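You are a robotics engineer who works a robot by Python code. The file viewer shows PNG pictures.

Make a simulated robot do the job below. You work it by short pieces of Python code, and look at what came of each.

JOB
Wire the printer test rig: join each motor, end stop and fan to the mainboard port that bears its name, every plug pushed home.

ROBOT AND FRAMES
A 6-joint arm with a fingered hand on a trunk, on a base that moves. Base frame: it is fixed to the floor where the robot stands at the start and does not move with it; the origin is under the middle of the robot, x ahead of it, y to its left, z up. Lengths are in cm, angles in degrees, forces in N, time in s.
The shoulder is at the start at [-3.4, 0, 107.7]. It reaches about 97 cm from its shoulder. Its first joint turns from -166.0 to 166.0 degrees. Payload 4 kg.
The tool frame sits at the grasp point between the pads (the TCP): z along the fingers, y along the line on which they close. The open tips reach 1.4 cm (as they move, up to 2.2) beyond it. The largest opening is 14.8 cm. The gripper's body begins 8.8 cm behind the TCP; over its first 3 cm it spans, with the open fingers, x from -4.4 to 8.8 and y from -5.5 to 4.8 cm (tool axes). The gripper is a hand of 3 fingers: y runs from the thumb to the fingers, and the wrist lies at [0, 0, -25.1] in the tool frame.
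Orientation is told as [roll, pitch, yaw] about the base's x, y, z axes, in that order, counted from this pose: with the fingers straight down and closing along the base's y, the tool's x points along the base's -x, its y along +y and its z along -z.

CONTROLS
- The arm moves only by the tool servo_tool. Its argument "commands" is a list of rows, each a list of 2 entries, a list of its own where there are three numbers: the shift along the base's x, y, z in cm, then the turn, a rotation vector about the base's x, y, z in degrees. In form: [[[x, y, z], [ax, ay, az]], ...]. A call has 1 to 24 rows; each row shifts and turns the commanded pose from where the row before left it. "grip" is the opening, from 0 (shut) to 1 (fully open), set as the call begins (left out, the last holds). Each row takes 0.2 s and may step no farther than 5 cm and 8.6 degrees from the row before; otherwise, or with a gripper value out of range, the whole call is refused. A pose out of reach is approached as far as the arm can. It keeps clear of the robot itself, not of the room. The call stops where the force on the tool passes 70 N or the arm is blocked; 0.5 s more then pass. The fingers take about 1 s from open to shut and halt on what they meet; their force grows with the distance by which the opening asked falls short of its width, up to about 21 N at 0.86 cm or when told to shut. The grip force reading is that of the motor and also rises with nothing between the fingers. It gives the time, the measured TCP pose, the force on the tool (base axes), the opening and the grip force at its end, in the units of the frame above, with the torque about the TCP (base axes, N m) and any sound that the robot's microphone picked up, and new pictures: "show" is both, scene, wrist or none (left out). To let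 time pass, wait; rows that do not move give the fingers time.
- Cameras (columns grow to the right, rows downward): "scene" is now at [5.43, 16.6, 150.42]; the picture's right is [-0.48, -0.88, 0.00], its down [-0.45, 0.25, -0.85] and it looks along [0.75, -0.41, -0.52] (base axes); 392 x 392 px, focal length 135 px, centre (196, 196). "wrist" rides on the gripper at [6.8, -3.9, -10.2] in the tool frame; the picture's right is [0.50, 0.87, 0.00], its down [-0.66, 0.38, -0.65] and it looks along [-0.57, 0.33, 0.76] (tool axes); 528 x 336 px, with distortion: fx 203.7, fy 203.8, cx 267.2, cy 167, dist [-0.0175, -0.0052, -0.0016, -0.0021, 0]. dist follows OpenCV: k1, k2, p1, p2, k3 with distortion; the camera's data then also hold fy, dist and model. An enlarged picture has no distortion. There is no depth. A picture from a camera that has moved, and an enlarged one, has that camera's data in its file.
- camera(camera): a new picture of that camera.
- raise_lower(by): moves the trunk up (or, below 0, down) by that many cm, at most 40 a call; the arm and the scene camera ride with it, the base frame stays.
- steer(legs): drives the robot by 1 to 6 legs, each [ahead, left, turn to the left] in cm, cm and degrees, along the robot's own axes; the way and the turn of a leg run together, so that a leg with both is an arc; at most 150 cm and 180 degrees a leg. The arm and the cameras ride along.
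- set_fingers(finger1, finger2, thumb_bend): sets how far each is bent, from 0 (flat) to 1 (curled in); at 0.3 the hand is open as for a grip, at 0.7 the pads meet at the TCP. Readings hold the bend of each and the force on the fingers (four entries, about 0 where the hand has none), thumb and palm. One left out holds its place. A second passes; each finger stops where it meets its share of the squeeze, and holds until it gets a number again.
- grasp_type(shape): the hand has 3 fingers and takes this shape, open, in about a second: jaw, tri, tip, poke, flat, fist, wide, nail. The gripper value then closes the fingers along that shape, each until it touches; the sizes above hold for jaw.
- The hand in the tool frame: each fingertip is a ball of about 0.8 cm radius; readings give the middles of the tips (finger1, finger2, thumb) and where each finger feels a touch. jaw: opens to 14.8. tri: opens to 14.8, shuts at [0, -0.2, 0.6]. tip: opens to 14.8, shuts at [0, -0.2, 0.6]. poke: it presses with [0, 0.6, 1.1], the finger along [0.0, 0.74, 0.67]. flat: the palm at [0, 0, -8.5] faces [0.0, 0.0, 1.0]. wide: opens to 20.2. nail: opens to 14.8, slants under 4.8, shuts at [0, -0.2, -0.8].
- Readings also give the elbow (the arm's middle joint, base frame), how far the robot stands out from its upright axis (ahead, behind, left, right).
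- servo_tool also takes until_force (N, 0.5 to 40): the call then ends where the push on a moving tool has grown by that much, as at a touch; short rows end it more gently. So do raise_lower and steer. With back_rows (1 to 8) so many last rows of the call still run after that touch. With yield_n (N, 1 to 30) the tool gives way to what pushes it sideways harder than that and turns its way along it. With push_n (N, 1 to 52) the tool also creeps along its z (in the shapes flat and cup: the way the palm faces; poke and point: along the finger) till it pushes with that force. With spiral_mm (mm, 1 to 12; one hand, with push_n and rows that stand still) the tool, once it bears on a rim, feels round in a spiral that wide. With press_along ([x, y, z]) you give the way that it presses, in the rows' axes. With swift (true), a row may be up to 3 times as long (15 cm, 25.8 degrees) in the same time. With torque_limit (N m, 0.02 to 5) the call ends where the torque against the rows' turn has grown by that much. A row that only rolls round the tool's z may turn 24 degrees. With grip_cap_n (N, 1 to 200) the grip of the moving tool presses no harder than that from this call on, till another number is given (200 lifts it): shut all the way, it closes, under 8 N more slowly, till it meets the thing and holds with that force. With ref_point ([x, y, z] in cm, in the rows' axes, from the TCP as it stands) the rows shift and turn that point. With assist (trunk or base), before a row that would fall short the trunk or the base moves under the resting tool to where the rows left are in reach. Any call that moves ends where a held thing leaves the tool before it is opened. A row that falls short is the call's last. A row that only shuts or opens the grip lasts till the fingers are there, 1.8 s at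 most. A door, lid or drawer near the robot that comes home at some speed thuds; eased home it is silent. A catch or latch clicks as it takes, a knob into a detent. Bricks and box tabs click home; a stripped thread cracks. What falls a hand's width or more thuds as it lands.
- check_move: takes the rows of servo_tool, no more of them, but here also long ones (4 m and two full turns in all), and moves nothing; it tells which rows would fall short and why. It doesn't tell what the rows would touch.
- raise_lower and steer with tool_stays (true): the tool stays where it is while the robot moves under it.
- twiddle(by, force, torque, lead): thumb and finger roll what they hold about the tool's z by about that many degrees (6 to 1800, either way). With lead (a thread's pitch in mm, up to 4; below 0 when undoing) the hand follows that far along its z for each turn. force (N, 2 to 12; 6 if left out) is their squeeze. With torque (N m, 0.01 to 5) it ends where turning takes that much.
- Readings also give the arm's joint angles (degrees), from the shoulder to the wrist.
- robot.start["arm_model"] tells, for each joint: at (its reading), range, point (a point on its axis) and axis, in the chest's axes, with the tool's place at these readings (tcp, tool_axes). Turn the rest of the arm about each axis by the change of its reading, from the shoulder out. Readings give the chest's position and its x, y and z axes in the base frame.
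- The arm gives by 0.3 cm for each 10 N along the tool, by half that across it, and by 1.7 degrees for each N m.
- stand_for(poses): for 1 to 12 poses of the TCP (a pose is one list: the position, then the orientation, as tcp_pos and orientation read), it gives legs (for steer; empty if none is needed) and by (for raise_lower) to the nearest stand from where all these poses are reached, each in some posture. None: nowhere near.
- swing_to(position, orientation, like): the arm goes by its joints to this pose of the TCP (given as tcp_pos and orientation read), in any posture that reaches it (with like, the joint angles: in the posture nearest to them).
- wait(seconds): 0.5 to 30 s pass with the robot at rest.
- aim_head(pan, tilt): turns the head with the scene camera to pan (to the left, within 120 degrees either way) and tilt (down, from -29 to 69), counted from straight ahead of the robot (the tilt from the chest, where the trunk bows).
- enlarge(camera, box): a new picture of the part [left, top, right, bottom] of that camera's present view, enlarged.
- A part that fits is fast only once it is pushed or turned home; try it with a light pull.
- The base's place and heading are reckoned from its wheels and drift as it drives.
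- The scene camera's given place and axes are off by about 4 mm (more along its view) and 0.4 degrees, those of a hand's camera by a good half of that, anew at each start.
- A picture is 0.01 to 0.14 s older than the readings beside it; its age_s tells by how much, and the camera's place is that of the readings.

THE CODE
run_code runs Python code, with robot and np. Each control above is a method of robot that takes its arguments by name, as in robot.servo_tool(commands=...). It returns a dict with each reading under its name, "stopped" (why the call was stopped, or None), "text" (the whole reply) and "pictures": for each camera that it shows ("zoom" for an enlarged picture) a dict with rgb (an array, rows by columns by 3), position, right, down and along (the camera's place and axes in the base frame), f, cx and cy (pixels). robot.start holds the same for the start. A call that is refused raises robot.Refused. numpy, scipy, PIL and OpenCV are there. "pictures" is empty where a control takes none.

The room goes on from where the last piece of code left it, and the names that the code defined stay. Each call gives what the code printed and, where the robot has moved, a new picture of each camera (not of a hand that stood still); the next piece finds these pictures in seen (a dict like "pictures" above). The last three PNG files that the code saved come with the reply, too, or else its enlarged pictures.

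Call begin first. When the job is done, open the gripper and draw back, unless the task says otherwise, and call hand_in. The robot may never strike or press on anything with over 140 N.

Request:
begin()

```text
The code runs in /workdir/runs/start0.
clock: 0.0
tcp_pos: [10.54, -53.73, 106.96]
orientation: [0.1, 0.1, -0.1]
contact_force: [-0.2, -0.4, 0.4]
wrist_torque: [0.01, -0.03, 0.02]
gripper_width: 14.78
finger_force: 0.1
shape: jaw
bend: [0.3, 0.3, 0.3]
finger forces: [0.0, 0.0, 0.1, 0.0, 0.0, 0.0]
fingertips: [[7.07, 4.09, 0.67], [-7.08, 4.07, 0.59], [0.04, -8.21, 0.6]]
joint angles: [79.8, 26.9, 0.0, 78.2, 9.8, 73.5, -172.5]
elbow: [5.24, -19.95, 138.31]
trunk travel left (down, up): [-22.9, 8.8]
robot x, y, heading: [-0.14, 0.11, -0.2]
stands out: [26.0, 30.1, 36.6, 62.9]
chest position: [-6.34, 0.01, 108.21]
chest axes: [[0.986, 0.0, -0.1666], [0.0, 1.0, 0.0], [0.1666, 0.0, 0.986]]
head pan, tilt: [-29.0, 31.2]
at 0 s; pictures: scene, wrist
```

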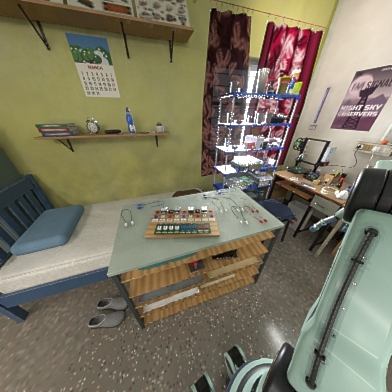

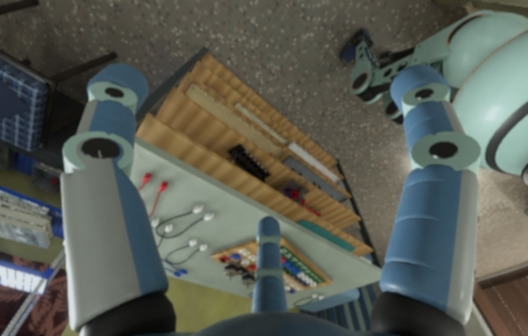

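```python
print(robot.start.keys())
print(robot.start['arm_model'])
for k,v in robot.start['pictures'].items():
    print(k,{a:b for a,b in v.items() if a!='rgb'})
r=robot.enlarge(camera='scene',box=[100,170,290,280])
print(r['text'])
r=robot.enlarge(camera='scene',box=[140,190,225,250])
print({a:b for a,b in r['pictures']['zoom'].items() if a!='rgb'}, r['pictures']['zoom']['rgb'].shape)
```

```text
dict_keys(['stopped', 'text', 'clock', 'tcp_pos', 'orientation', 'contact_force', 'wrist_torque', 'gripper_width', 'finger_force', 'shape', 'bend', 'finger forces', 'fingertips', 'joint angles', 'elbow', 'trunk travel left (down, up)', 'robot x, y, heading', 'stands out', 'chest position', 'chest axes', 'head pan, tilt', 'pictures', 'arm_model'])
{'at': [79.8, 26.89, 0.0, 78.17, 9.83, 73.46, -172.46], 'range': [[-164.0, 164.0], [-84.0, 118.0], [0.0, 0.0], [2.0, 147.0], [-164.0, 164.0], [-115.0, 115.0], [-172.0, 172.0]], 'point': [[3.0, 0.0, -16.75], [3.0, 0.0, 0.0], [3.9, -5.0, 10.02], [6.6, -20.0, 31.67], [8.66, -31.48, 32.47], [12.68, -53.82, 26.37], [13.84, -53.82, 19.47]], 'axis': [[0.0, 0.0, -1.0], [0.9842, 0.177, 0.0], [0.0, 0.0, 0.0], [0.9842, 0.177, 0.0], [0.1709, -0.9504, -0.2597], [0.9776, 0.1308, 0.1649], [0.1664, -0.0001, -0.9861]], 'slides': [False, False, False, False, False, False, False], 'tcp': [16.85, -53.82, 1.65], 'tool_axes': [[-0.9861, 0.0005, -0.1664], [0.0005, 1.0, 0.0], [0.1664, -0.0001, -0.9861]]}
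scene {'position': array([  5.43,  16.6 , 150.42]), 'right': array([-0.4841, -0.875 ,  0.    ]), 'down': array([-0.4538,  0.251 , -0.855 ]), 'along': array([ 0.7482, -0.4139, -0.5186]), 'f': 135.4, 'cx': 196.0, 'cy': 196.0, 'age_s': 0.032}
wrist {'position': array([  3.71, -57.82, 117.19]), 'right': array([-0.4995,  0.8663,  0.001 ]), 'down': array([0.6558, 0.3773, 0.6538]), 'along': array([ 0.566 ,  0.3273, -0.7566]), 'f': 203.7, 'cx': 267.2, 'cy': 167.0, 'fy': 203.8, 'dist': array([-0.0175, -0.0052, -0.0016, -0.0021,  0.    ]), 'model': 'radial', 'age_s': 0.046}
2.06 times; it has an f, cx and cy of its own
{'position': array([  5.43,  16.6 , 150.42]), 'right': array([-0.4841, -0.875 ,  0.    ]), 'down': array([-0.4538,  0.251 , -0.855 ]), 'along': array([ 0.7482, -0.4139, -0.5186]), 'f': 624.6, 'cx': 258.3, 'cy': 85.3, 'age_s': 0.032} (392, 392, 3)
at 0 s; pictures: 002_zoom.png, 003_zoom.png
```

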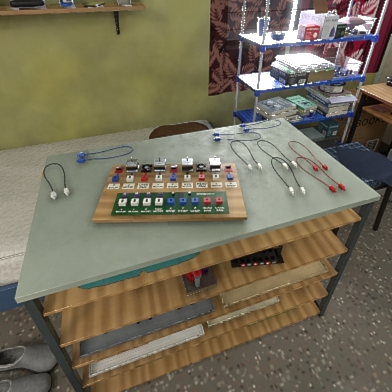

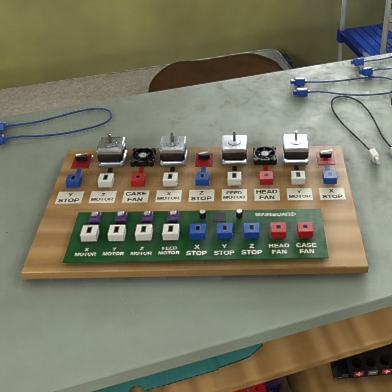

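```python
import cv2
from PIL import Image
def ray(p,u,v):
    if 'dist' in p:
        K=np.array([[p['f'],0,p['cx']],[0,p['fy'],p['cy']],[0,0,1]])
        x,y=cv2.undistortPoints(np.array([[[u,v]]],float),K,np.array(p['dist'],float))[0,0]
    else:
        x=(u-p['cx'])/p['f'];y=(v-p['cy'])/p.get('fy',p['f'])
    d=np.array(p['along'])+x*np.array(p['right'])+y*np.array(p['down'])
    return d/np.linalg.norm(d)
def onz(p,u,v,z):
    d=ray(p,u,v);o=np.array(p['position'])
    return o+d*(z-o[2])/d[2]
def proj(p,P):
    q=np.array(P,float)-np.array(p['position'])
    x=q@np.array(p['right']);y=q@np.array(p['down']);z=q@np.array(p['along'])
    x=x/z;y=y/z
    if 'dist' in p:
        k1,k2,p1,p2,k3=p['dist'];r2=x*x+y*y
        s=1+k1*r2+k2*r2*r2+k3*r2**3
        x,y=x*s+2*p1*x*y+p2*(r2+2*x*x), y*s+p1*(r2+2*y*y)+2*p2*x*y
    return np.array([p['cx']+p['f']*x,p['cy']+p.get('fy',p['f'])*y])
def tri(obs):
    A=np.zeros((3,3));b=np.zeros(3)
    for p,u,v in obs:
        d=ray(p,u,v);M=np.eye(3)-np.outer(d,d);A+=M;b+=M@np.array(p['position'])
    X=np.linalg.solve(A,b)
    return X,[np.round(proj(p,X)-[u,v],1) for p,u,v in obs]
def save(rgb,name,s=1):
    im=Image.fromarray(rgb)
    if s!=1: im=im.resize((int(im.width*s),int(im.height*s)),Image.LANCZOS)
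    im.save(name)
np.set_printoptions(precision=2,suppress=True,linewidth=150)
S0=robot.start['pictures']['scene'];W0=robot.start['pictures']['wrist']
z1=robot.enlarge(camera='scene',box=[200,180,270,250])['pictures']['zoom']
z2=robot.enlarge(camera='scene',box=[105,180,175,250])['pictures']['zoom']
save(z1['rgb'],'a.png',2);save(z2['rgb'],'b.png',2)
print(tri([(S0,284,226),(W0,135,138)]))
print(tri([(S0,108,277),(W0,381,268)]))
print(tri([(S0,219,236),(W0,209,254)]))
```

```text
(array([ 36.02, -69.66,  83.82]), [array([0.2, 1.1]), array([-2.9,  2.8])])
(array([62.11, 38.46, 76.6 ]), [array([0., 0.]), array([-0.,  0.])])
(array([ 62.48, -37.11,  80.45]), [array([  2.9, -12.6]), array([ 23.8, -20.1])])
at 0 s; pictures: a.png, b.png
```

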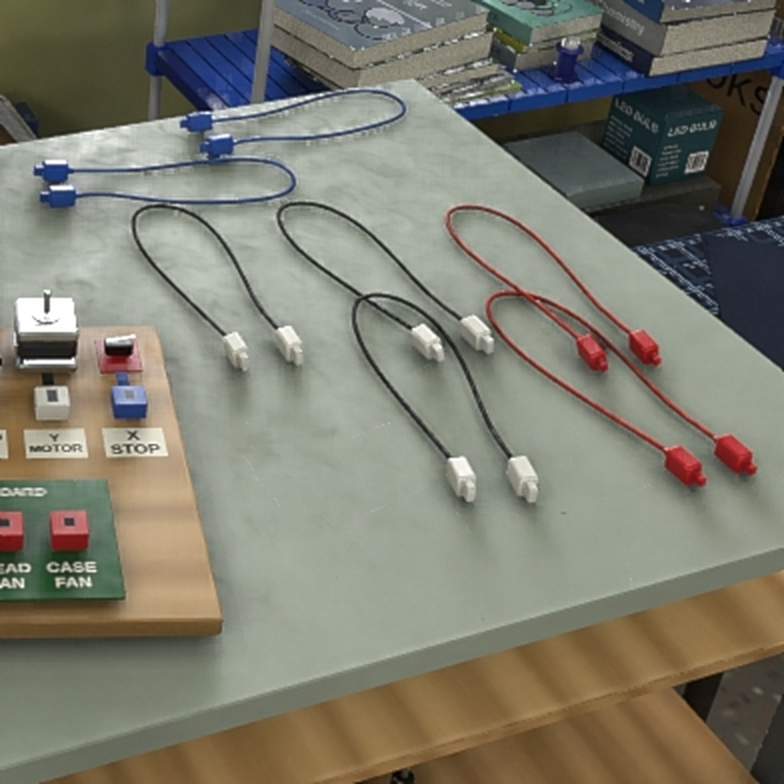

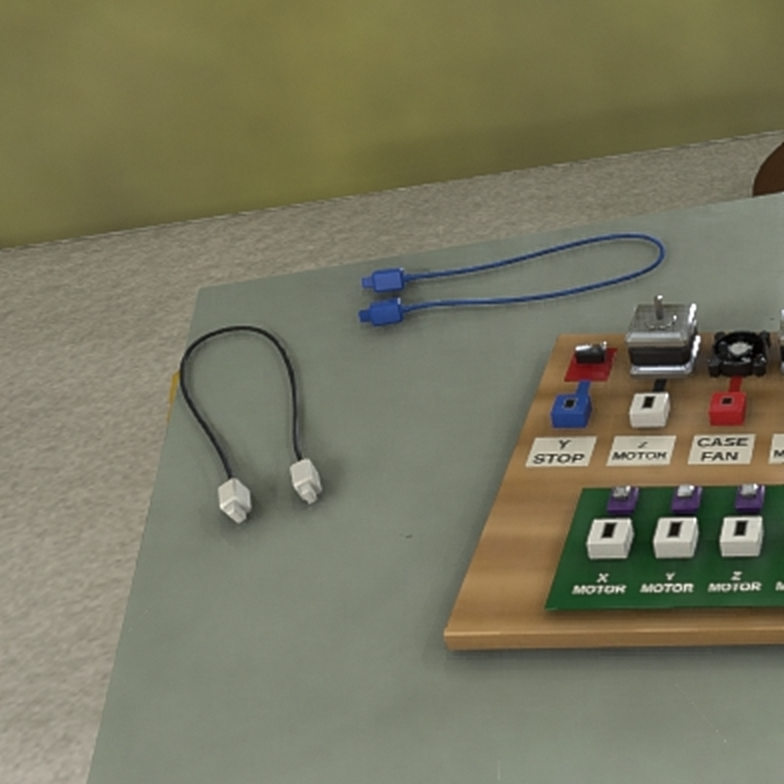

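```python
import time,datetime
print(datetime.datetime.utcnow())
Z=[[0,0,0],[0,0,0]]
for sh in ['jaw','tri','tip','nail']:
    r=robot.grasp_type(shape=sh)
    for g in [0.4,0.25,0.15,0.08,0.0]:
        r=robot.servo_tool(commands=[Z],grip=g)
        print(sh,g,r['gripper_width'],r['fingertips'],r['bend'],r['finger_force'])
    r=robot.servo_tool(commands=[Z],grip=0.15,show='wrist')
    save(r['pictures']['wrist']['rgb'],f'h_{sh}.png',1.5)
print(r['text'])
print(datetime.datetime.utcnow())
```

```text
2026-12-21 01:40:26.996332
jaw 0.4 6.0 [[3.2, 1.85, 0.65], [-3.18, 1.81, 0.61], [0.01, -3.73, 0.55]] [0.54, 0.54, 0.53] 0.0
jaw 0.25 3.71 [[1.96, 1.17, 0.51], [-2.01, 1.25, 0.52], [0.01, -2.57, 0.53]] [0.62, 0.62, 0.6] 0.1
jaw 0.15 2.01 [[1.5, 0.93, 0.63], [-1.48, 0.8, 0.64], [0.01, -1.84, 0.66]] [0.65, 0.65, 0.65] 0.1
jaw 0.08 1.27 [[1.08, 0.56, 0.66], [-1.03, 0.62, 0.54], [0.0, -1.44, 0.52]] [0.68, 0.68, 0.66] 0.0
jaw 0.0 0.0 [[0.45, 0.23, 0.59], [-0.57, 0.29, 0.57], [-0.01, -0.5, 0.46]] [0.71, 0.71, 0.7] 20.9
tri 0.4 5.93 [[3.23, 1.85, 0.61], [-3.2, 1.82, 0.59], [0.11, -3.81, 0.48]] [0.54, 0.54, 0.53] 0.1
tri 0.25 3.72 [[2.15, 1.13, 0.52], [-2.2, 1.23, 0.52], [-0.05, -2.53, 0.45]] [0.61, 0.61, 0.6] 0.0
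tri 0.15 2.16 [[1.58, 0.9, 0.52], [-1.56, 0.87, 0.54], [-0.02, -1.82, 0.58]] [0.65, 0.65, 0.64] 0.1
tri 0.08 1.13 [[1.09, 0.68, 0.65], [-1.05, 0.73, 0.57], [-0.04, -1.29, 0.61]] [0.67, 0.67, 0.67] 0.1
tri 0.0 0.01 [[0.6, 0.4, 0.62], [-0.57, 0.4, 0.67], [0.01, -0.62, 0.61]] [0.7, 0.7, 0.7] 20.8
tip 0.4 5.51 [[2.86, 1.7, 0.55], [-2.92, 1.69, 0.65], [-0.01, -3.7, 0.66]] [0.56, 0.56, 0.55] 0.1
tip 0.25 3.7 [[2.27, 1.3, 0.5], [-2.33, 1.29, 0.66], [-0.04, -2.68, 0.63]] [0.6, 0.6, 0.6] 0.0
tip 0.15 2.2 [[1.26, 0.75, 0.43], [-1.32, 0.64, 0.48], [-0.01, -1.56, 0.53]] [0.67, 0.67, 0.64] 0.0
tip 0.08 1.38 [[0.74, 0.57, 0.2], [-0.77, 0.4, 0.29], [0.01, -1.01, 0.37]] [0.7, 0.71, 0.67] 0.0
tip 0.0 0.0 [[0.65, 0.3, 0.54], [-0.55, 0.25, 0.55], [0.0, -0.62, 0.6]] [0.71, 0.71, 0.7] 21.3
nail 0.4 5.61 [[3.21, 1.83, -0.08], [-3.18, 1.91, -0.25], [0.02, -3.7, -0.16]] [0.56, 0.56, 0.47] 0.0
nail 0.25 3.61 [[2.25, 1.22, -0.8], [-2.19, 1.31, -0.92], [0.1, -2.89, -0.71]] [0.65, 0.65, 0.52] 0.1
nail 0.15 2.16 [[1.37, 0.8, -0.95], [-1.49, 0.88, -0.85], [-0.05, -1.89, -0.88]] [0.71, 0.71, 0.57] 0.0
nail 0.08 1.13 [[1.18, 0.63, -0.83], [-1.09, 0.73, -0.92], [-0.06, -1.39, -0.72]] [0.72, 0.73, 0.6] 0.0
nail 0.0 0.0 [[0.53, 0.31, -0.72], [-0.6, 0.44, -0.78], [-0.05, -0.72, -0.85]] [0.74, 0.74, 0.64] 20.4
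clock: 35.6
tcp_pos: [10.54, -53.73, 106.96]
orientation: [0.1, 0.1, -0.1]
contact_force: [-0.5, 0.1, -0.1]
mean force: [0.33, 0.17, -0.02]
wrist_torque: [0.01, -0.01, 0.0]
gripper_width: 2.11
finger_force: 0.0
shape: nail
bend: [0.7, 0.7, 0.57]
finger forces: [0.0, 0.0, 0.1, 0.0, 0.0, 0.0]
fingertips: [[1.63, 0.92, -0.82], [-1.6, 0.99, -0.74], [0.02, -1.89, -0.83]]
joint angles: [79.8, 26.9, 0.0, 78.2, 9.8, 73.5, -172.5]
elbow: [5.24, -19.95, 138.31]
joints allow a turn about the tool's z of: [340.0, 0.0]
trunk travel left (down, up): [-22.9, 8.8]
robot x, y, heading: [-0.14, 0.11, -0.2]
stands out: [26.0, 30.1, 36.6, 61.0]
chest position: [-6.34, 0.01, 108.21]
chest axes: [[0.986, 0.0, -0.1666], [0.0, 1.0, 0.0], [0.1666, 0.0, 0.986]]
head pan, tilt: [-29.0, 31.2]
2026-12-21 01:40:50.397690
at 36 s; pictures: scene, wrist, h_tri.png, h_tip.png, h_nail.png
```

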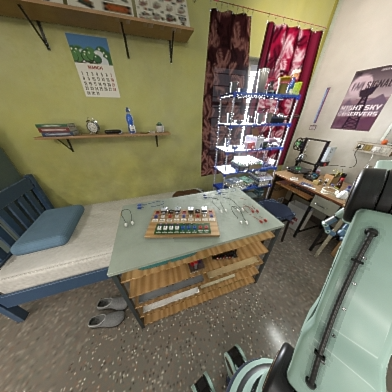

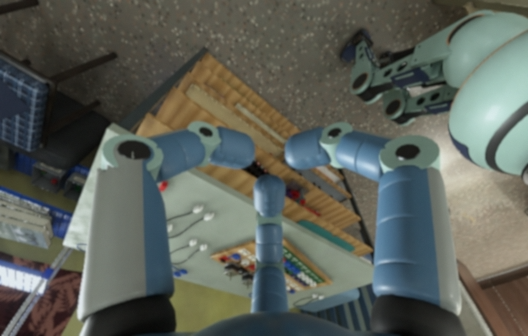

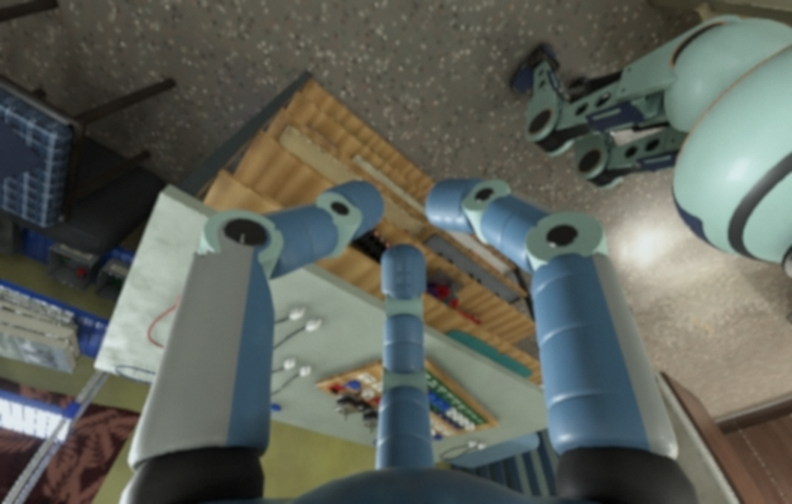

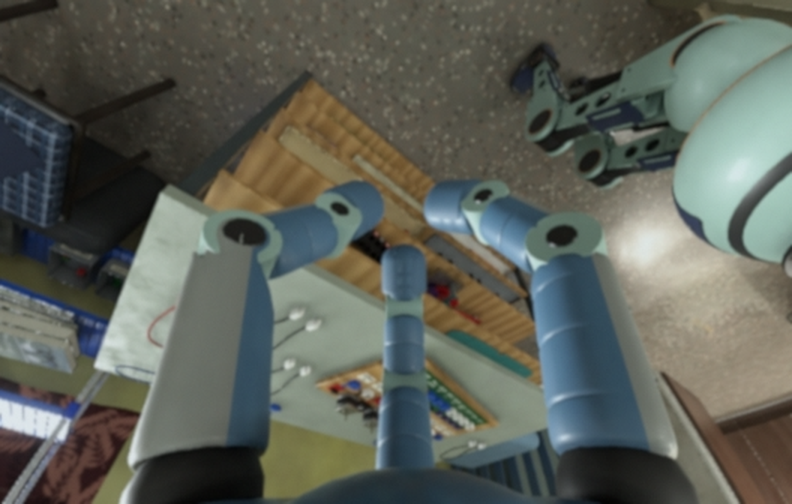

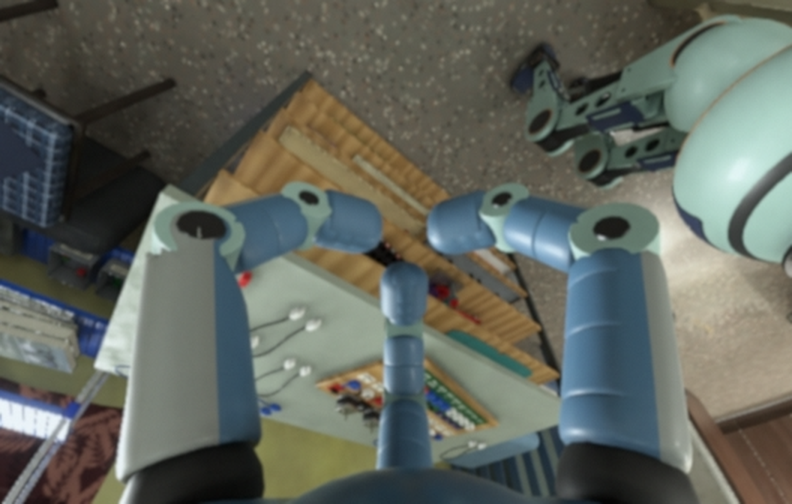

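```python
from scipy.spatial.transform import Rotation as Rot
R0=np.diag([-1.,1,-1])
def o2R(o): return Rot.from_euler('xyz',o,degrees=True).as_matrix()@R0
def R2o(R): return Rot.from_matrix(R@R0.T).as_euler('xyz',degrees=True)
def rv(v): return Rot.from_rotvec(np.array(v,float),degrees=True).as_matrix()
def st():
    return robot.wait(seconds=0.5)
def pose(r=None):
    r=r or st()
    return np.array(r['tcp_pos'],float),o2R(r['orientation'])
for z in [74,76,78,80]:
    print(z,[onz(S0,u,v,z) for u,v in [(108,277),(284,226),(237,187),(123,208)]])
    print('   board',[onz(S0,u,v,z+1.5) for u,v in [(145,236.5),(219.7,235.5),(214,209),(154,209.5)]])
print(robot.servo_tool.__doc__)
print([m for m in dir(robot) if not m.startswith('_')])
```

```text
74 [array([64.14, 39.22, 74.  ]), array([ 41.37, -83.45,  74.  ]), array([109.99, -98.51,  74.  ]), array([130.01,  26.9 ,  74.  ])]
   board [array([82.33, 15.71, 75.5 ]), array([ 57.24, -31.57,  75.5 ]), array([ 85.29, -46.53,  75.5 ]), array([111.28,   2.03,  75.5 ])]
76 [array([62.6 , 38.63, 76.  ]), array([ 40.43, -80.83,  76.  ]), array([107.25, -95.5 ,  76.  ]), array([126.75,  26.63,  76.  ])]
   board [array([80.28, 15.73, 77.5 ]), array([ 55.85, -30.29,  77.5 ]), array([ 83.16, -44.84,  77.5 ]), array([108.45,   2.42,  77.5 ])]
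78 [array([61.07, 38.04, 78.  ]), array([ 39.49, -78.21,  78.  ]), array([104.51, -92.48,  78.  ]), array([123.49,  26.36,  78.  ])]
   board [array([78.22, 15.75, 79.5 ]), array([ 54.47, -29.  ,  79.5 ]), array([ 81.02, -43.16,  79.5 ]), array([105.63,   2.81,  79.5 ])]
80 [array([59.53, 37.45, 80.  ]), array([ 38.55, -75.59,  80.  ]), array([101.78, -89.47,  80.  ]), array([120.23,  26.09,  80.  ])]
   board [array([76.17, 15.78, 81.5 ]), array([ 53.09, -27.71,  81.5 ]), array([ 78.89, -41.47,  81.5 ]), array([102.8 ,   3.19,  81.5 ])]
None
['Refused', 'start']
at 36 s; pictures: none, as the robot has not moved
```

```python
def rows_to(p0,Ra,p1,Rb,step=4.0,astep=7.0):
    d=np.array(p1,float)-p0
    w=Rot.from_matrix(Rb@Ra.T).as_rotvec(degrees=True)
    n=int(max(1,np.ceil(np.linalg.norm(d)/step),np.ceil(np.linalg.norm(w)/astep)))
    return [[list(map(float,d/n)),list(map(float,w/n))] for _ in range(n)]
LAST=[None]
def brief(r):
    print('tcp',r['tcp_pos'],'o',r['orientation'],'F',r['contact_force'],'w',r['gripper_width'],'gf',r['finger_force'],'J',r['joint angles'],'stop',r['stopped'])
def move(p1=None,Rb=None,step=4.0,astep=7.0,quiet=False,**kw):
    p0,Ra=pose()
    if p1 is None:p1=p0
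    if Rb is None:Rb=Ra
    rows=rows_to(p0,Ra,p1,Rb,step,astep)
    while rows:
        r=robot.servo_tool(commands=rows[:24],**kw);rows=rows[24:]
        if r['stopped']: break
    LAST[0]=r
    if not quiet: brief(r)
    return r
def chk(p1,Rb):
    p0,Ra=pose()
    r=robot.check_move(commands=rows_to(p0,Ra,p1,Rb,1000,1000))
    print(r['text']);return r
r=robot.grasp_type(shape='jaw')
r=chk([45,-25,115],o2R([0,0,0]))
print(r.keys())
```

```text
every row is in reach
fingertips at the last pose, as now bent (base frame): [[37.9, -21.0, 114.4], [52.1, -21.0, 114.4], [45.0, -33.3, 114.5]]
dict_keys(['stopped', 'text', 'every row is in reach', 'fingertips at the last pose, as now bent (base frame)', 'pictures'])
at 37 s; pictures: scene, wrist
```

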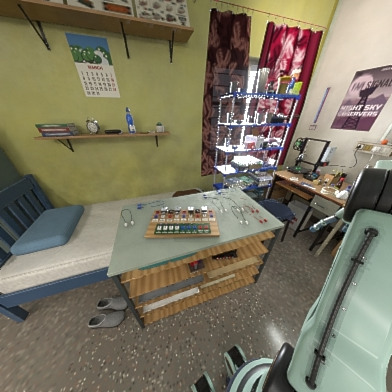

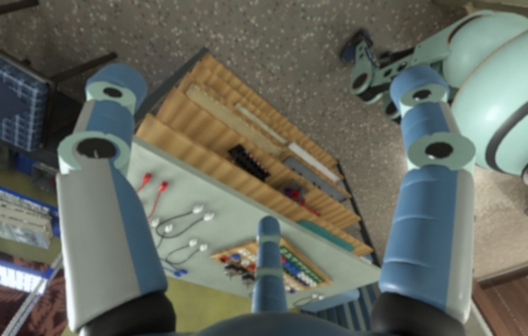

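```python
r=move([48,-30,108],o2R([0,0,0]),show='both')
print(r['text'])
W1=r['pictures']['wrist']
save(W1['rgb'],'a.png',2)
```

```text
tcp [47.98, -30.01, 108.06] o [-0.1, 0.2, -0.1] F [-0.3, 0.3, -0.2] w 14.75 gf 0.0 J [32.8, 27.4, 0.0, 65.2, 5.1, 79.4, -123.3] stop None
clock: 40.4
tcp_pos: [47.98, -30.01, 108.06]
orientation: [-0.1, 0.2, -0.1]
contact_force: [-0.3, 0.3, -0.2]
wrist_torque: [0.03, 0.0, 0.03]
gripper_width: 14.75
finger_force: 0.0
shape: jaw
bend: [0.3, 0.3, 0.31]
finger forces: [0.0, 0.1, 0.0, 0.0, 0.1, 0.1]
fingertips: [[7.03, 4.11, 0.53], [-7.07, 4.14, 0.58], [0.04, -8.23, 0.62]]
joint angles: [32.8, 27.4, 0.0, 65.2, 5.1, 79.4, -123.3]
elbow: [19.15, -10.85, 135.7]
joints allow a turn about the tool's z of: [290.0, -40.0]
trunk travel left (down, up): [-22.9, 8.8]
robot x, y, heading: [-0.14, 0.11, -0.2]
stands out: [56.2, 30.1, 36.6, 39.2]
chest position: [-6.34, 0.01, 108.21]
chest axes: [[0.986, 0.0, -0.1666], [0.0001, 1.0, 0.0], [0.1666, -0.0001, 0.986]]
head pan, tilt: [-28.9, 31.2]
at 40 s; pictures: scene, wrist, a.png
```

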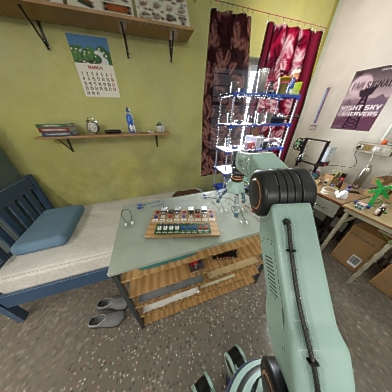

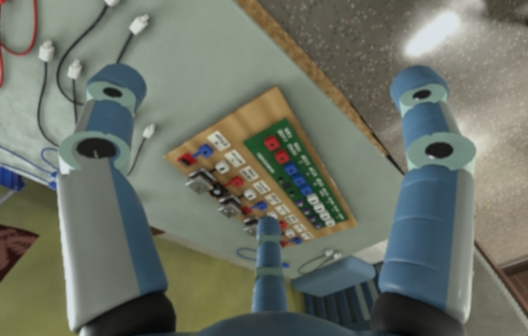

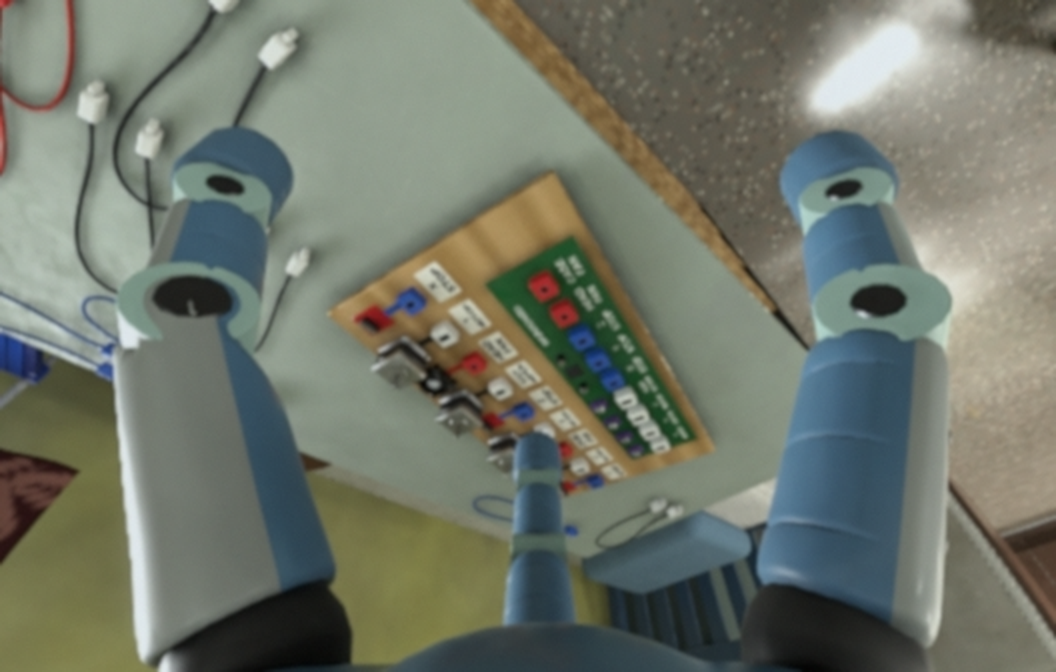

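```python
print(tri([(S0,219.7,235.3),(W1,277,85.5)]))
print(tri([(S0,145,236.5),(W1,357,225)]))
print(tri([(S0,214,209.2),(W1,165,157)]))
print(tri([(z1,69/2,521/2),(W1,270.5,143)]))
print(tri([(z1,462/2,475/2),(W1,139,25)]))
z=robot.enlarge(camera='wrist',box=[170,100,340,230])['pictures']['zoom']
print(z['rgb'].shape,z['f'])
save(z['rgb'],'a.png',2)
z=robot.enlarge(camera='wrist',box=[110,0,170,50])['pictures']['zoom']
save(z['rgb'],'b.png',2)
```

```text
(array([ 50.94, -26.37,  83.93]), [array([0.7, 0.6]), array([-0.3,  3.6])])
(array([73.41, 15.79, 83.82]), [array([0.1, 0.4]), array([-0.2,  0.9])])
(array([ 76.18, -39.57,  83.35]), [array([0.2, 0.4]), array([-0.5,  1.6])])
(array([ 60.54, -22.06,  85.34]), [array([2.7, 3.6]), array([-0.5,  2.7])])
(array([ 53.4 , -47.6 ,  83.77]), [array([4.2, 1.4]), array([1.7, 4.4])])
(335, 528, 3) 521.6
at 40 s; pictures: a.png, b.png
```

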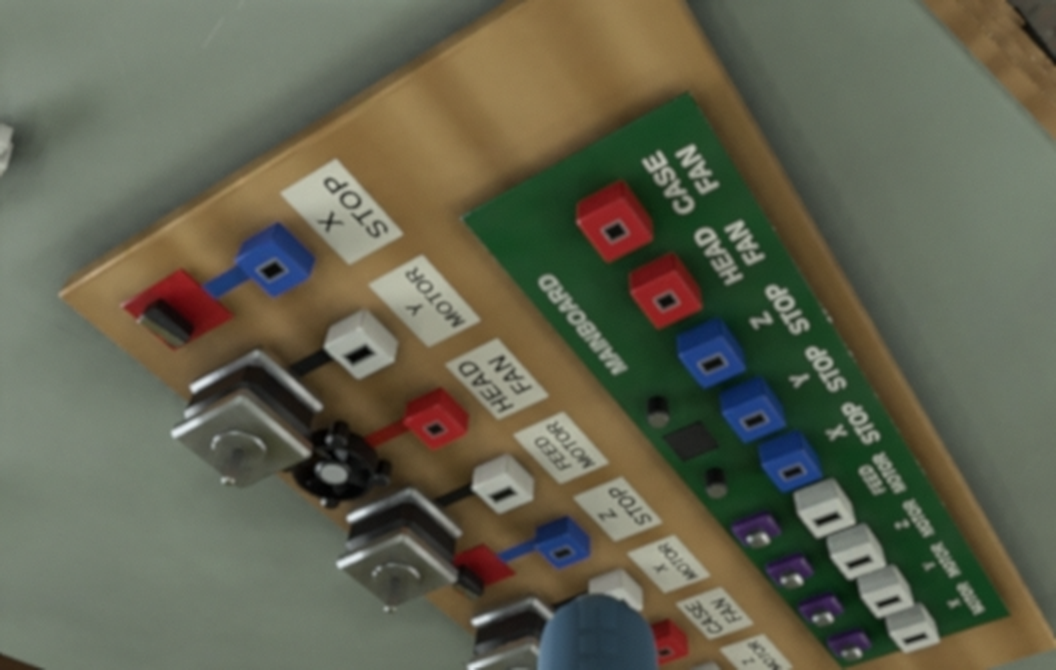

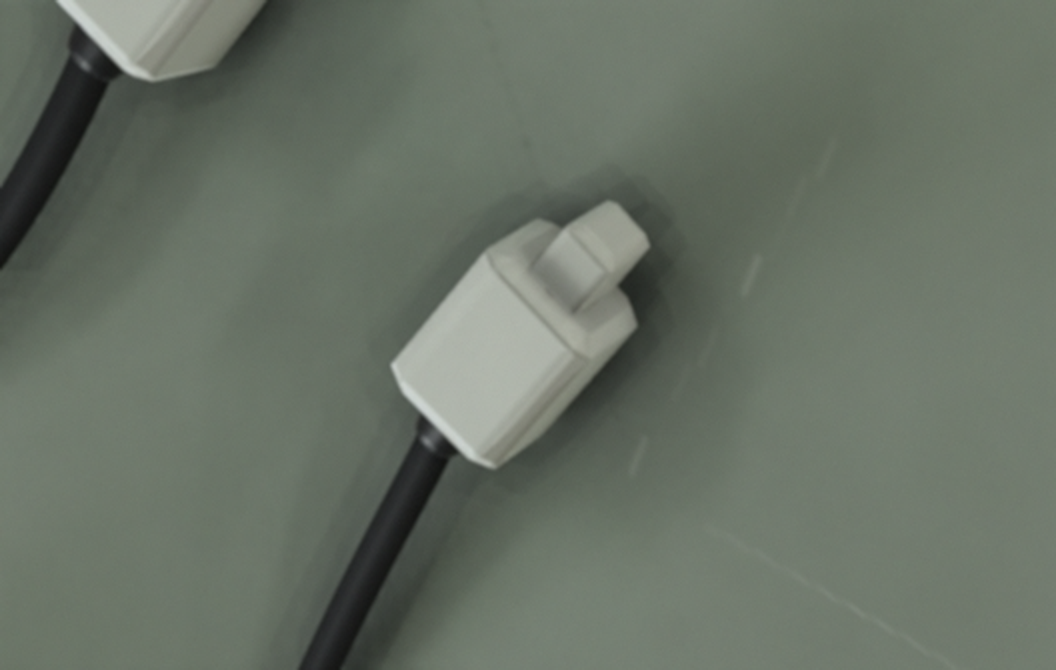

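```python
r=robot.aim_head(pan=-20,tilt=25)
S=r['pictures']['scene']
Rt=o2R([0,0,0])
# tool z pointing to +y-ish, seen from the side
Rb=rv([70,0,0])@o2R([0,0,0])
chk([42,5,128],Rb)
```

```text
every row is in reach
fingertips at the last pose, as now bent (base frame): [[35.0, 7.0, 131.6], [49.1, 6.9, 131.7], [42.0, 2.7, 120.1]]
at 42 s; pictures: scene, wrist
```

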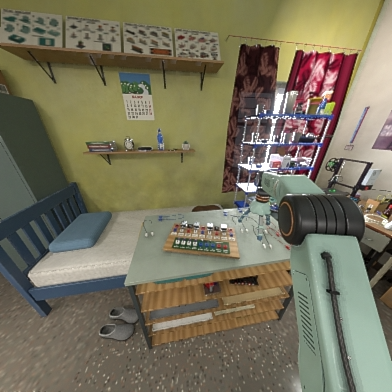

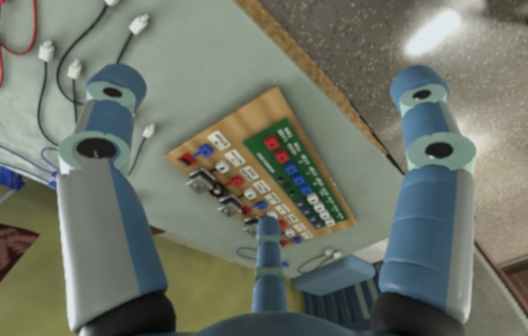

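```python
cam=np.array(S['position'])
P=np.array([45,10,128.])
v=(P-cam)/np.linalg.norm(P-cam)
zt=np.cross([0,0,1],v);zt/=np.linalg.norm(zt)
xt=-v; yt=np.cross(zt,xt)
Rb=np.column_stack([xt,yt,zt]);print(Rb,R2o(Rb))
r=chk(P,Rb)
def zoom_at(camname,P,half,pic=None):
    pic=pic or robot.camera(camera=camname)['pictures'][camname]
    u,v=proj(pic,P)
    H,W=pic['rgb'].shape[:2]
    hw=half*W/H
    u=np.clip(u,hw,W-hw);v=np.clip(v,half,H-half)
    return robot.enlarge(camera=camname,box=[int(round(u-hw)),int(round(v-half)),int(round(u+hw)),int(round(v+half))])['pictures']['zoom']
if 'every row' in r['text']:
    r=move(P,Rb,grip=0.15)
    r=robot.servo_tool(commands=[Z],grip=0.15);print(r['fingertips'])
    p,R=pose()
    zj=zoom_at('scene',p+R@[0,0,-5],34);save(zj['rgb'],'a.png',2.5)
    robot.grasp_type(shape='nail');r=robot.servo_tool(commands=[Z],grip=0.15);print(r['fingertips'])
    zn=zoom_at('scene',p+R@[0,0,-5],34);save(zn['rgb'],'b.png',2.5)
```

```text
[[-0.84  0.5   0.2 ]
 [ 0.17 -0.1   0.98]
 [ 0.51  0.86 -0.  ]] [ 90.    30.63 -11.42]
every row is in reach
fingertips at the last pose, as now bent (base frame): [[41.2, 11.4, 135.1], [53.2, 8.9, 128.0], [41.0, 11.4, 120.9]]
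tcp [44.97, 9.91, 128.02] o [89.8, 30.4, -11.7] F [0.7, -0.6, 0.3] w 2.24 gf 0.0 J [20.3, 7.3, 0.0, 104.5, 88.3, 98.8, -90.8] stop None
[[1.63, 0.9, 0.6], [-1.57, 1.01, 0.63], [0.01, -1.89, 0.62]]
[[1.48, 0.81, -0.89], [-1.51, 0.93, -0.88], [-0.03, -1.91, -0.95]]
at 51 s; pictures: scene, wrist, a.png, b.png
```

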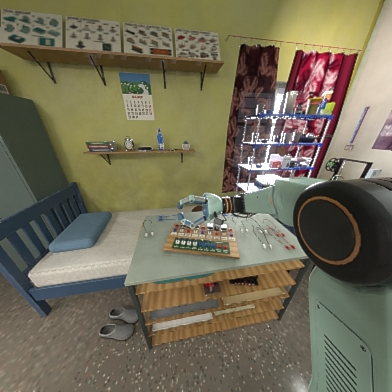

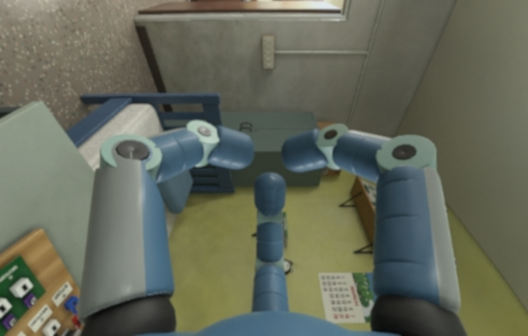

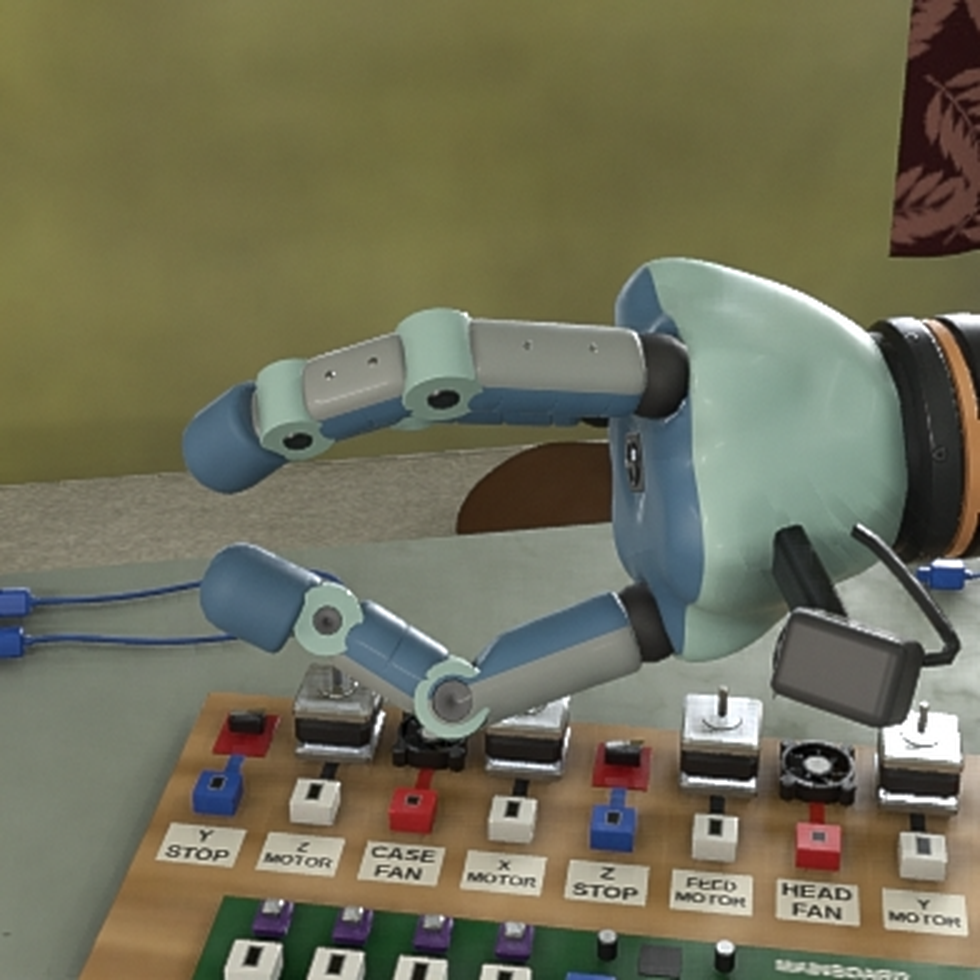

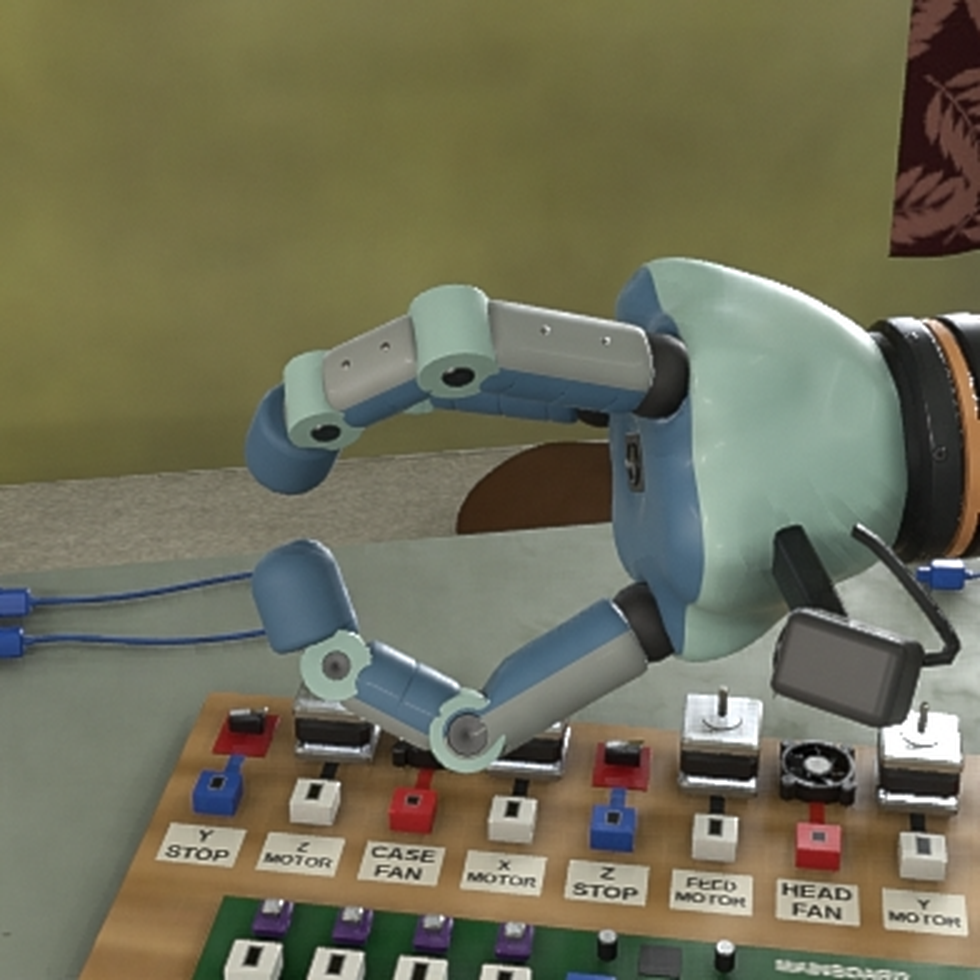

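```python
from scipy.optimize import least_squares
AM=robot.start['arm_model']
JI=[0,1,3,4,5,6]
AT=np.array(AM['at'])[JI];PT=np.array(AM['point'])[JI];AX=np.array(AM['axis'])[JI];AX/=np.linalg.norm(AX,axis=1)[:,None]
RG=np.array(AM['range'])[JI]
TA=np.array(AM['tool_axes']).T
u_,_,v_=np.linalg.svd(TA);TA=u_@v_
def rod(a,t):
    K=np.array([[0,-a[2],a[1]],[a[2],0,-a[0]],[-a[1],a[0],0]]);return np.eye(3)+np.sin(t)*K+(1-np.cos(t))*K@K
def fk_c(q,full=False):
    R=np.eye(3);t=np.zeros(3);pts=[];axs=[]
    for i in range(6):
        pts.append(R@PT[i]+t);axs.append(R@AX[i])
        Ri=rod(AX[i],np.radians(q[i]-AT[i]));ti=PT[i]-Ri@PT[i]
        t=R@ti+t;R=R@Ri
    p=R@np.array(AM['tcp'])+t
    return (p,R@TA,np.array(pts),np.array(axs)) if full else (p,R@TA)
def chest(r): return np.array(r['chest position']),np.array(r['chest axes']).T
def fk(q,ch):
    p,R=fk_c(q);return ch[0]+ch[1]@p,ch[1]@R
def ik(p,R,ch,q0,it=40):
    pc=ch[1].T@(np.array(p)-ch[0]);Rc=ch[1].T@R;q=np.array(q0,float)
    for k in range(it):
        a,B,pts,axs=fk_c(q,True)
        e=np.r_[pc-a,20*Rot.from_matrix(Rc@B.T).as_rotvec()]
        if np.linalg.norm(e)<0.01:break
        J=np.vstack([np.cross(axs,a-pts).T,20*axs.T])
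        dq=np.degrees(np.linalg.solve(J.T@J+0.3*np.eye(6),J.T@e))
        q+=dq*min(1,20/np.abs(dq).max())
    return q,np.linalg.norm(e)
def margin(q): return np.min(np.minimum(q-RG[:,0],RG[:,1]-q))
def ik_all(p,R,ch):
    out=[]
    d=ch[1].T@(np.array(p)-25*R[:,2]-ch[0]);j1=-np.degrees(np.arctan2(d[1],d[0]-3))
    for q5,q6 in [(0,70),(90,70),(-90,70),(0,-40),(90,-70),(-90,-70)]:
        q,e=ik(p,R,ch,[j1,30,70,q5,q6,0])
        if e>0.05: continue
        for qq in (q,q*[1,1,1,1,-1,1]+[0,0,0,180,0,180]):
            qq=(qq+180)%360-180
            if not any(np.abs(qq-o).max()<2 for o in out): out.append(qq)
    return sorted(out,key=lambda q:-margin(q))
def Q(r): return np.array(r['joint angles'])[JI]
r=st();print(fk(Q(r),chest(r)),pose(r))
print(ik_all(*pose(r),chest(r)))
robot.grasp_type(shape='jaw')
r=move([45,-25,112],o2R([0,0,0]))
r=robot.raise_lower(by=8.5);print(r['text'])
```

```text
(array([ 45.05,   9.98, 128.05]), array([[-0.85,  0.5 ,  0.2 ],
       [ 0.17, -0.1 ,  0.98],
       [ 0.5 ,  0.86, -0.  ]])) (array([ 44.94,   9.91, 128.02]), array([[-0.84,  0.5 ,  0.2 ],
       [ 0.17, -0.1 ,  0.98],
       [ 0.51,  0.86, -0.  ]]))
[array([ 20.45,   7.17, 104.66, -91.83, -98.99,  89.16]), array([ 20.45,   7.17, 104.66,  88.17,  98.99, -90.84])]
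tcp [45.01, -24.77, 112.03] o [0.1, 0.0, 0.2] F [-0.2, 0.2, -0.7] w 14.73 gf 0.1 J [30.1, 17.5, 0.0, 74.7, 4.9, 79.5, -120.9] stop None
clock: 57.6
tcp_pos: [44.87, -24.84, 120.39]
orientation: [0.1, 0.0, 0.1]
contact_force: [-0.6, -0.4, 0.7]
wrist_torque: [0.01, -0.01, -0.02]
gripper_width: 14.73
finger_force: 0.0
shape: jaw
bend: [0.3, 0.3, 0.3]
finger forces: [0.0, 0.1, 0.1, 0.0, 0.0, 0.1]
fingertips: [[7.07, 4.13, 0.6], [-7.12, 4.05, 0.6], [0.0, -8.22, 0.56]]
joint angles: [29.7, 18.4, 0.0, 81.7, 2.1, 76.3, -120.4]
elbow: [15.17, -7.6, 149.69]
trunk travel left (down, up): [-31.4, 0.3]
robot x, y, heading: [-0.13, 0.11, -0.2]
stands out: [53.2, 26.0, 36.1, 34.0]
chest position: [-3.86, -0.02, 116.82]
chest axes: [[0.9974, 0.0, -0.0724], [0.0, 1.0, 0.0001], [0.0724, -0.0001, 0.9974]]
head pan, tilt: [-19.9, 25.1]
at 58 s; pictures: scene, wrist
```

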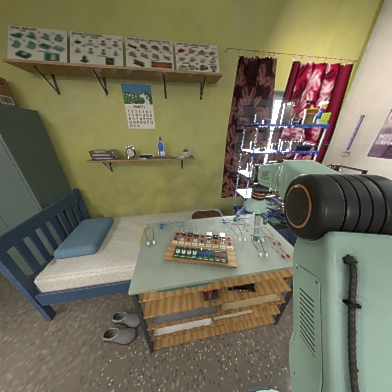

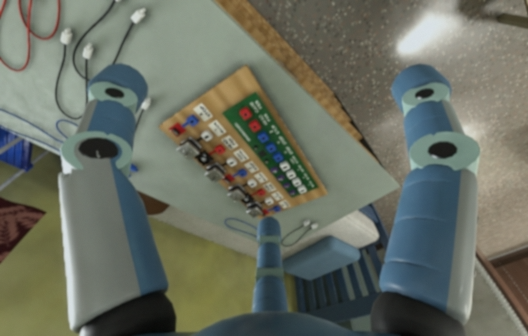

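```python
r=robot.steer(legs=[[0,0,-10.3],[15,0,0]]);print(r['text'])
r=robot.aim_head(pan=-10,tilt=45)
```

```text
clock: 59.5
tcp_pos: [55.43, -35.21, 120.28]
orientation: [-0.1, 0.1, -9.9]
contact_force: [0.5, -0.5, -0.3]
wrist_torque: [0.01, 0.02, -0.02]
gripper_width: 14.73
finger_force: 0.0
shape: jaw
bend: [0.3, 0.3, 0.3]
finger forces: [0.0, 0.0, 0.0, 0.1, 0.1, 0.0]
fingertips: [[7.07, 4.13, 0.6], [-7.12, 4.05, 0.6], [0.0, -8.22, 0.56]]
joint angles: [29.7, 18.3, 0.0, 81.7, 2.1, 76.3, -120.4]
elbow: [28.68, -12.86, 149.99]
trunk travel left (down, up): [-31.4, 0.3]
robot x, y, heading: [15.27, -2.78, -9.8]
stands out: [53.7, 26.0, 36.1, 34.0]
chest position: [11.72, -2.1, 116.95]
chest axes: [[0.9817, -0.1746, -0.0764], [0.1751, 0.9845, 0.0], [0.0752, -0.0134, 0.9971]]
head pan, tilt: [-19.9, 25.1]
at 61 s; pictures: scene, wrist
```

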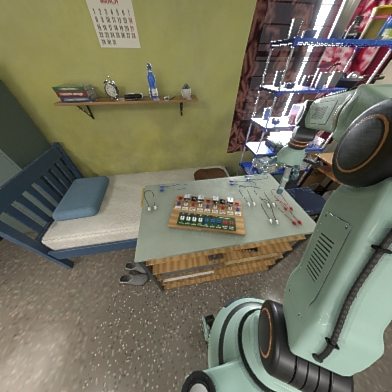

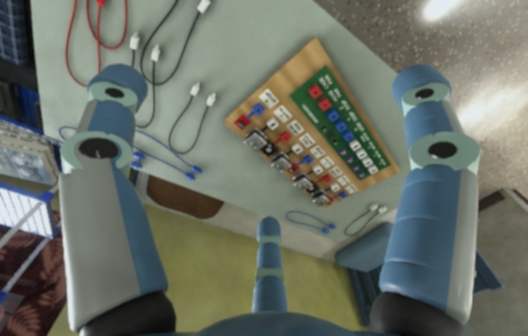

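```python
CAMT=np.array([6.8,-3.9,-10.2])
r=robot.camera(camera='wrist');w=r['pictures']['wrist'];p,R=pose()
CR=R.T@np.column_stack([w['right'],w['down'],w['along']]);CT=R.T@(w['position']-p);print(CR,CT)
def unit(v): v=np.array(v,float);return v/np.linalg.norm(v)
def hd(a): return np.array([np.cos(np.radians(a)),np.sin(np.radians(a)),0])
UP=np.array([0,0,1.])
def look_pose(T,dist,az,off):
    # camera looks at T, leaning 'off' degrees from straight down towards azimuth az; picture-down points along az
    al=-UP*np.cos(np.radians(off))+hd(az)*np.sin(np.radians(off))
    dn=UP*np.sin(np.radians(off))+hd(az)*np.cos(np.radians(off))
    rt=np.cross(dn,al)
    R=np.column_stack([rt,dn,al])@CR.T
    u,_,v=np.linalg.svd(R);R=u@v
    return np.array(T)-dist*al-R@CT,R
CH=chest(st())
for az in [-28,30,60,90,-90,-120,150]:
  for off in [0,25]:
    p,R=look_pose([74,-11,85],28,az,off)
    print(az,off,p,[q.round() for q in ik_all(p,R,CH)][:2])
```

```text
[[ 0.5  -0.66 -0.57]
 [ 0.87  0.38  0.33]
 [-0.   -0.65  0.76]] [  6.83  -4.1  -10.19]
-28 0 [ 73.51 -10.59 100.09] []
-28 25 [67.93 -7.63 98.41] [array([ -2.,  43.,  79.,   6.,  69., -43.]), array([  -2.,   43.,   79., -174.,  -69.,  137.])]
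30 0 [ 73.39 -11.2  100.09] []
30 25 [ 67.92 -14.36  98.41] [array([ -2.,  42.,  79., -11.,  67., -93.]), array([ -2.,  42.,  79., 169., -67.,  87.])]
60 0 [ 73.58 -11.48 100.09] [array([ -15.,   58.,   54.,  -34.,   90., -107.]), array([-15.,  58.,  54., 146., -90.,  73.])]
60 25 [ 70.42 -16.95  98.41] [array([  -2.,   42.,   79.,  -17.,   61., -119.]), array([ -2.,  42.,  79., 163., -61.,  61.])]
90 0 [ 73.87 -11.63 100.09] [array([ -17.,   45.,   80.,  -47.,   66., -117.]), array([-17.,  45.,  80., 133., -66.,  63.])]
90 25 [ 73.87 -17.94  98.41] [array([  -2.,   42.,   79.,  -20.,   54., -147.]), array([ -2.,  42.,  79., 160., -54.,  33.])]
-90 0 [ 74.13 -10.37 100.09] [array([12., 52., 66., 39., 79., -7.]), array([  12.,   52.,   66., -141.,  -79.,  173.])]
-90 25 [74.13 -4.06 98.41] [array([-2., 43., 78., 18., 58., 12.]), array([  -2.,   43.,   78., -162.,  -58., -168.])]
-120 0 [ 74.42 -10.52 100.09] [array([13., 41., 89., 54., 55.,  1.]), array([  13.,   41.,   89., -126.,  -55., -179.])]
-120 25 [77.58 -5.05 98.41] [array([-2., 43., 78., 19., 50., 40.]), array([  -2.,   43.,   78., -161.,  -50., -140.])]
150 0 [ 74.48 -11.42 100.09] [array([  -9.,   29.,  113., -101.,   19., -116.]), array([ -9.,  29., 113.,  79., -19.,  64.])]
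150 25 [ 79.95 -14.58  98.41] [array([ -2.,  43.,  78.,  -9.,  40., 148.]), array([ -2.,  43.,  78., 171., -40., -32.])]
at 62 s; pictures: scene, wrist
```

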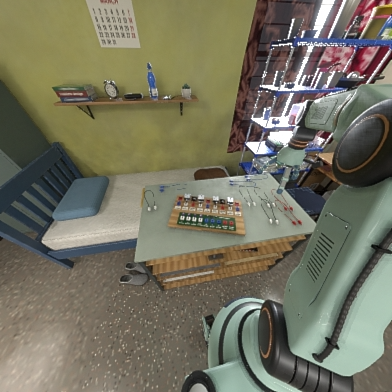

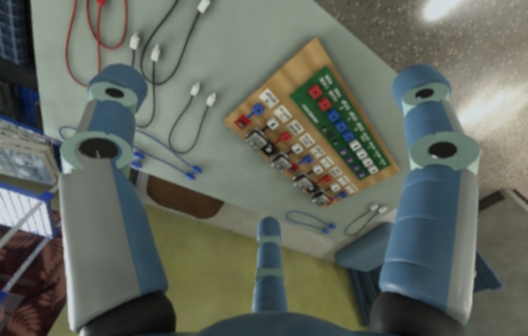

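```python
robot.grasp_type(shape='flat')
VIEWS=[]
def snap(boxes=()):
    r=robot.camera(camera='wrist');w=r['pictures']['wrist']
    zs=[robot.enlarge(camera='wrist',box=b)['pictures']['zoom'] for b in boxes]
    return w,zs
p,R=look_pose([74,-11,85],28,-28,25)
r=move(p+[0,0,4],R);r=move(p,R)
w,zs=snap([[90,50,270,220],[264,50,444,220],[210,100,324,200]])
r=st();VIEWS.append((r,w,zs))
for z,n in zip(zs,'abc'):save(z['rgb'],n+'.png',2.5);print(z['rgb'].shape)
p,R=pose(r);print(R.T@(w['position']-p))
```

```text
tcp [67.78, -7.83, 102.21] o [-8.4, 14.0, -58.9] F [-0.2, -0.1, -0.1] w 0.0 gf 0.1 J [-2.0, 39.7, 0.0, 77.5, 5.4, 74.0, -42.3] stop None
tcp [67.89, -7.4, 98.5] o [-7.9, 13.6, -58.7] F [-1.1, -0.3, 0.6] w 0.0 gf 0.2 J [-2.4, 42.3, 0.0, 79.1, 5.7, 69.2, -42.6] stop None
(335, 528, 3)
(335, 528, 3)
(335, 528, 3)
[  6.68  -3.89 -10.28]
at 67 s; pictures: scene, wrist, a.png, b.png, c.png
```

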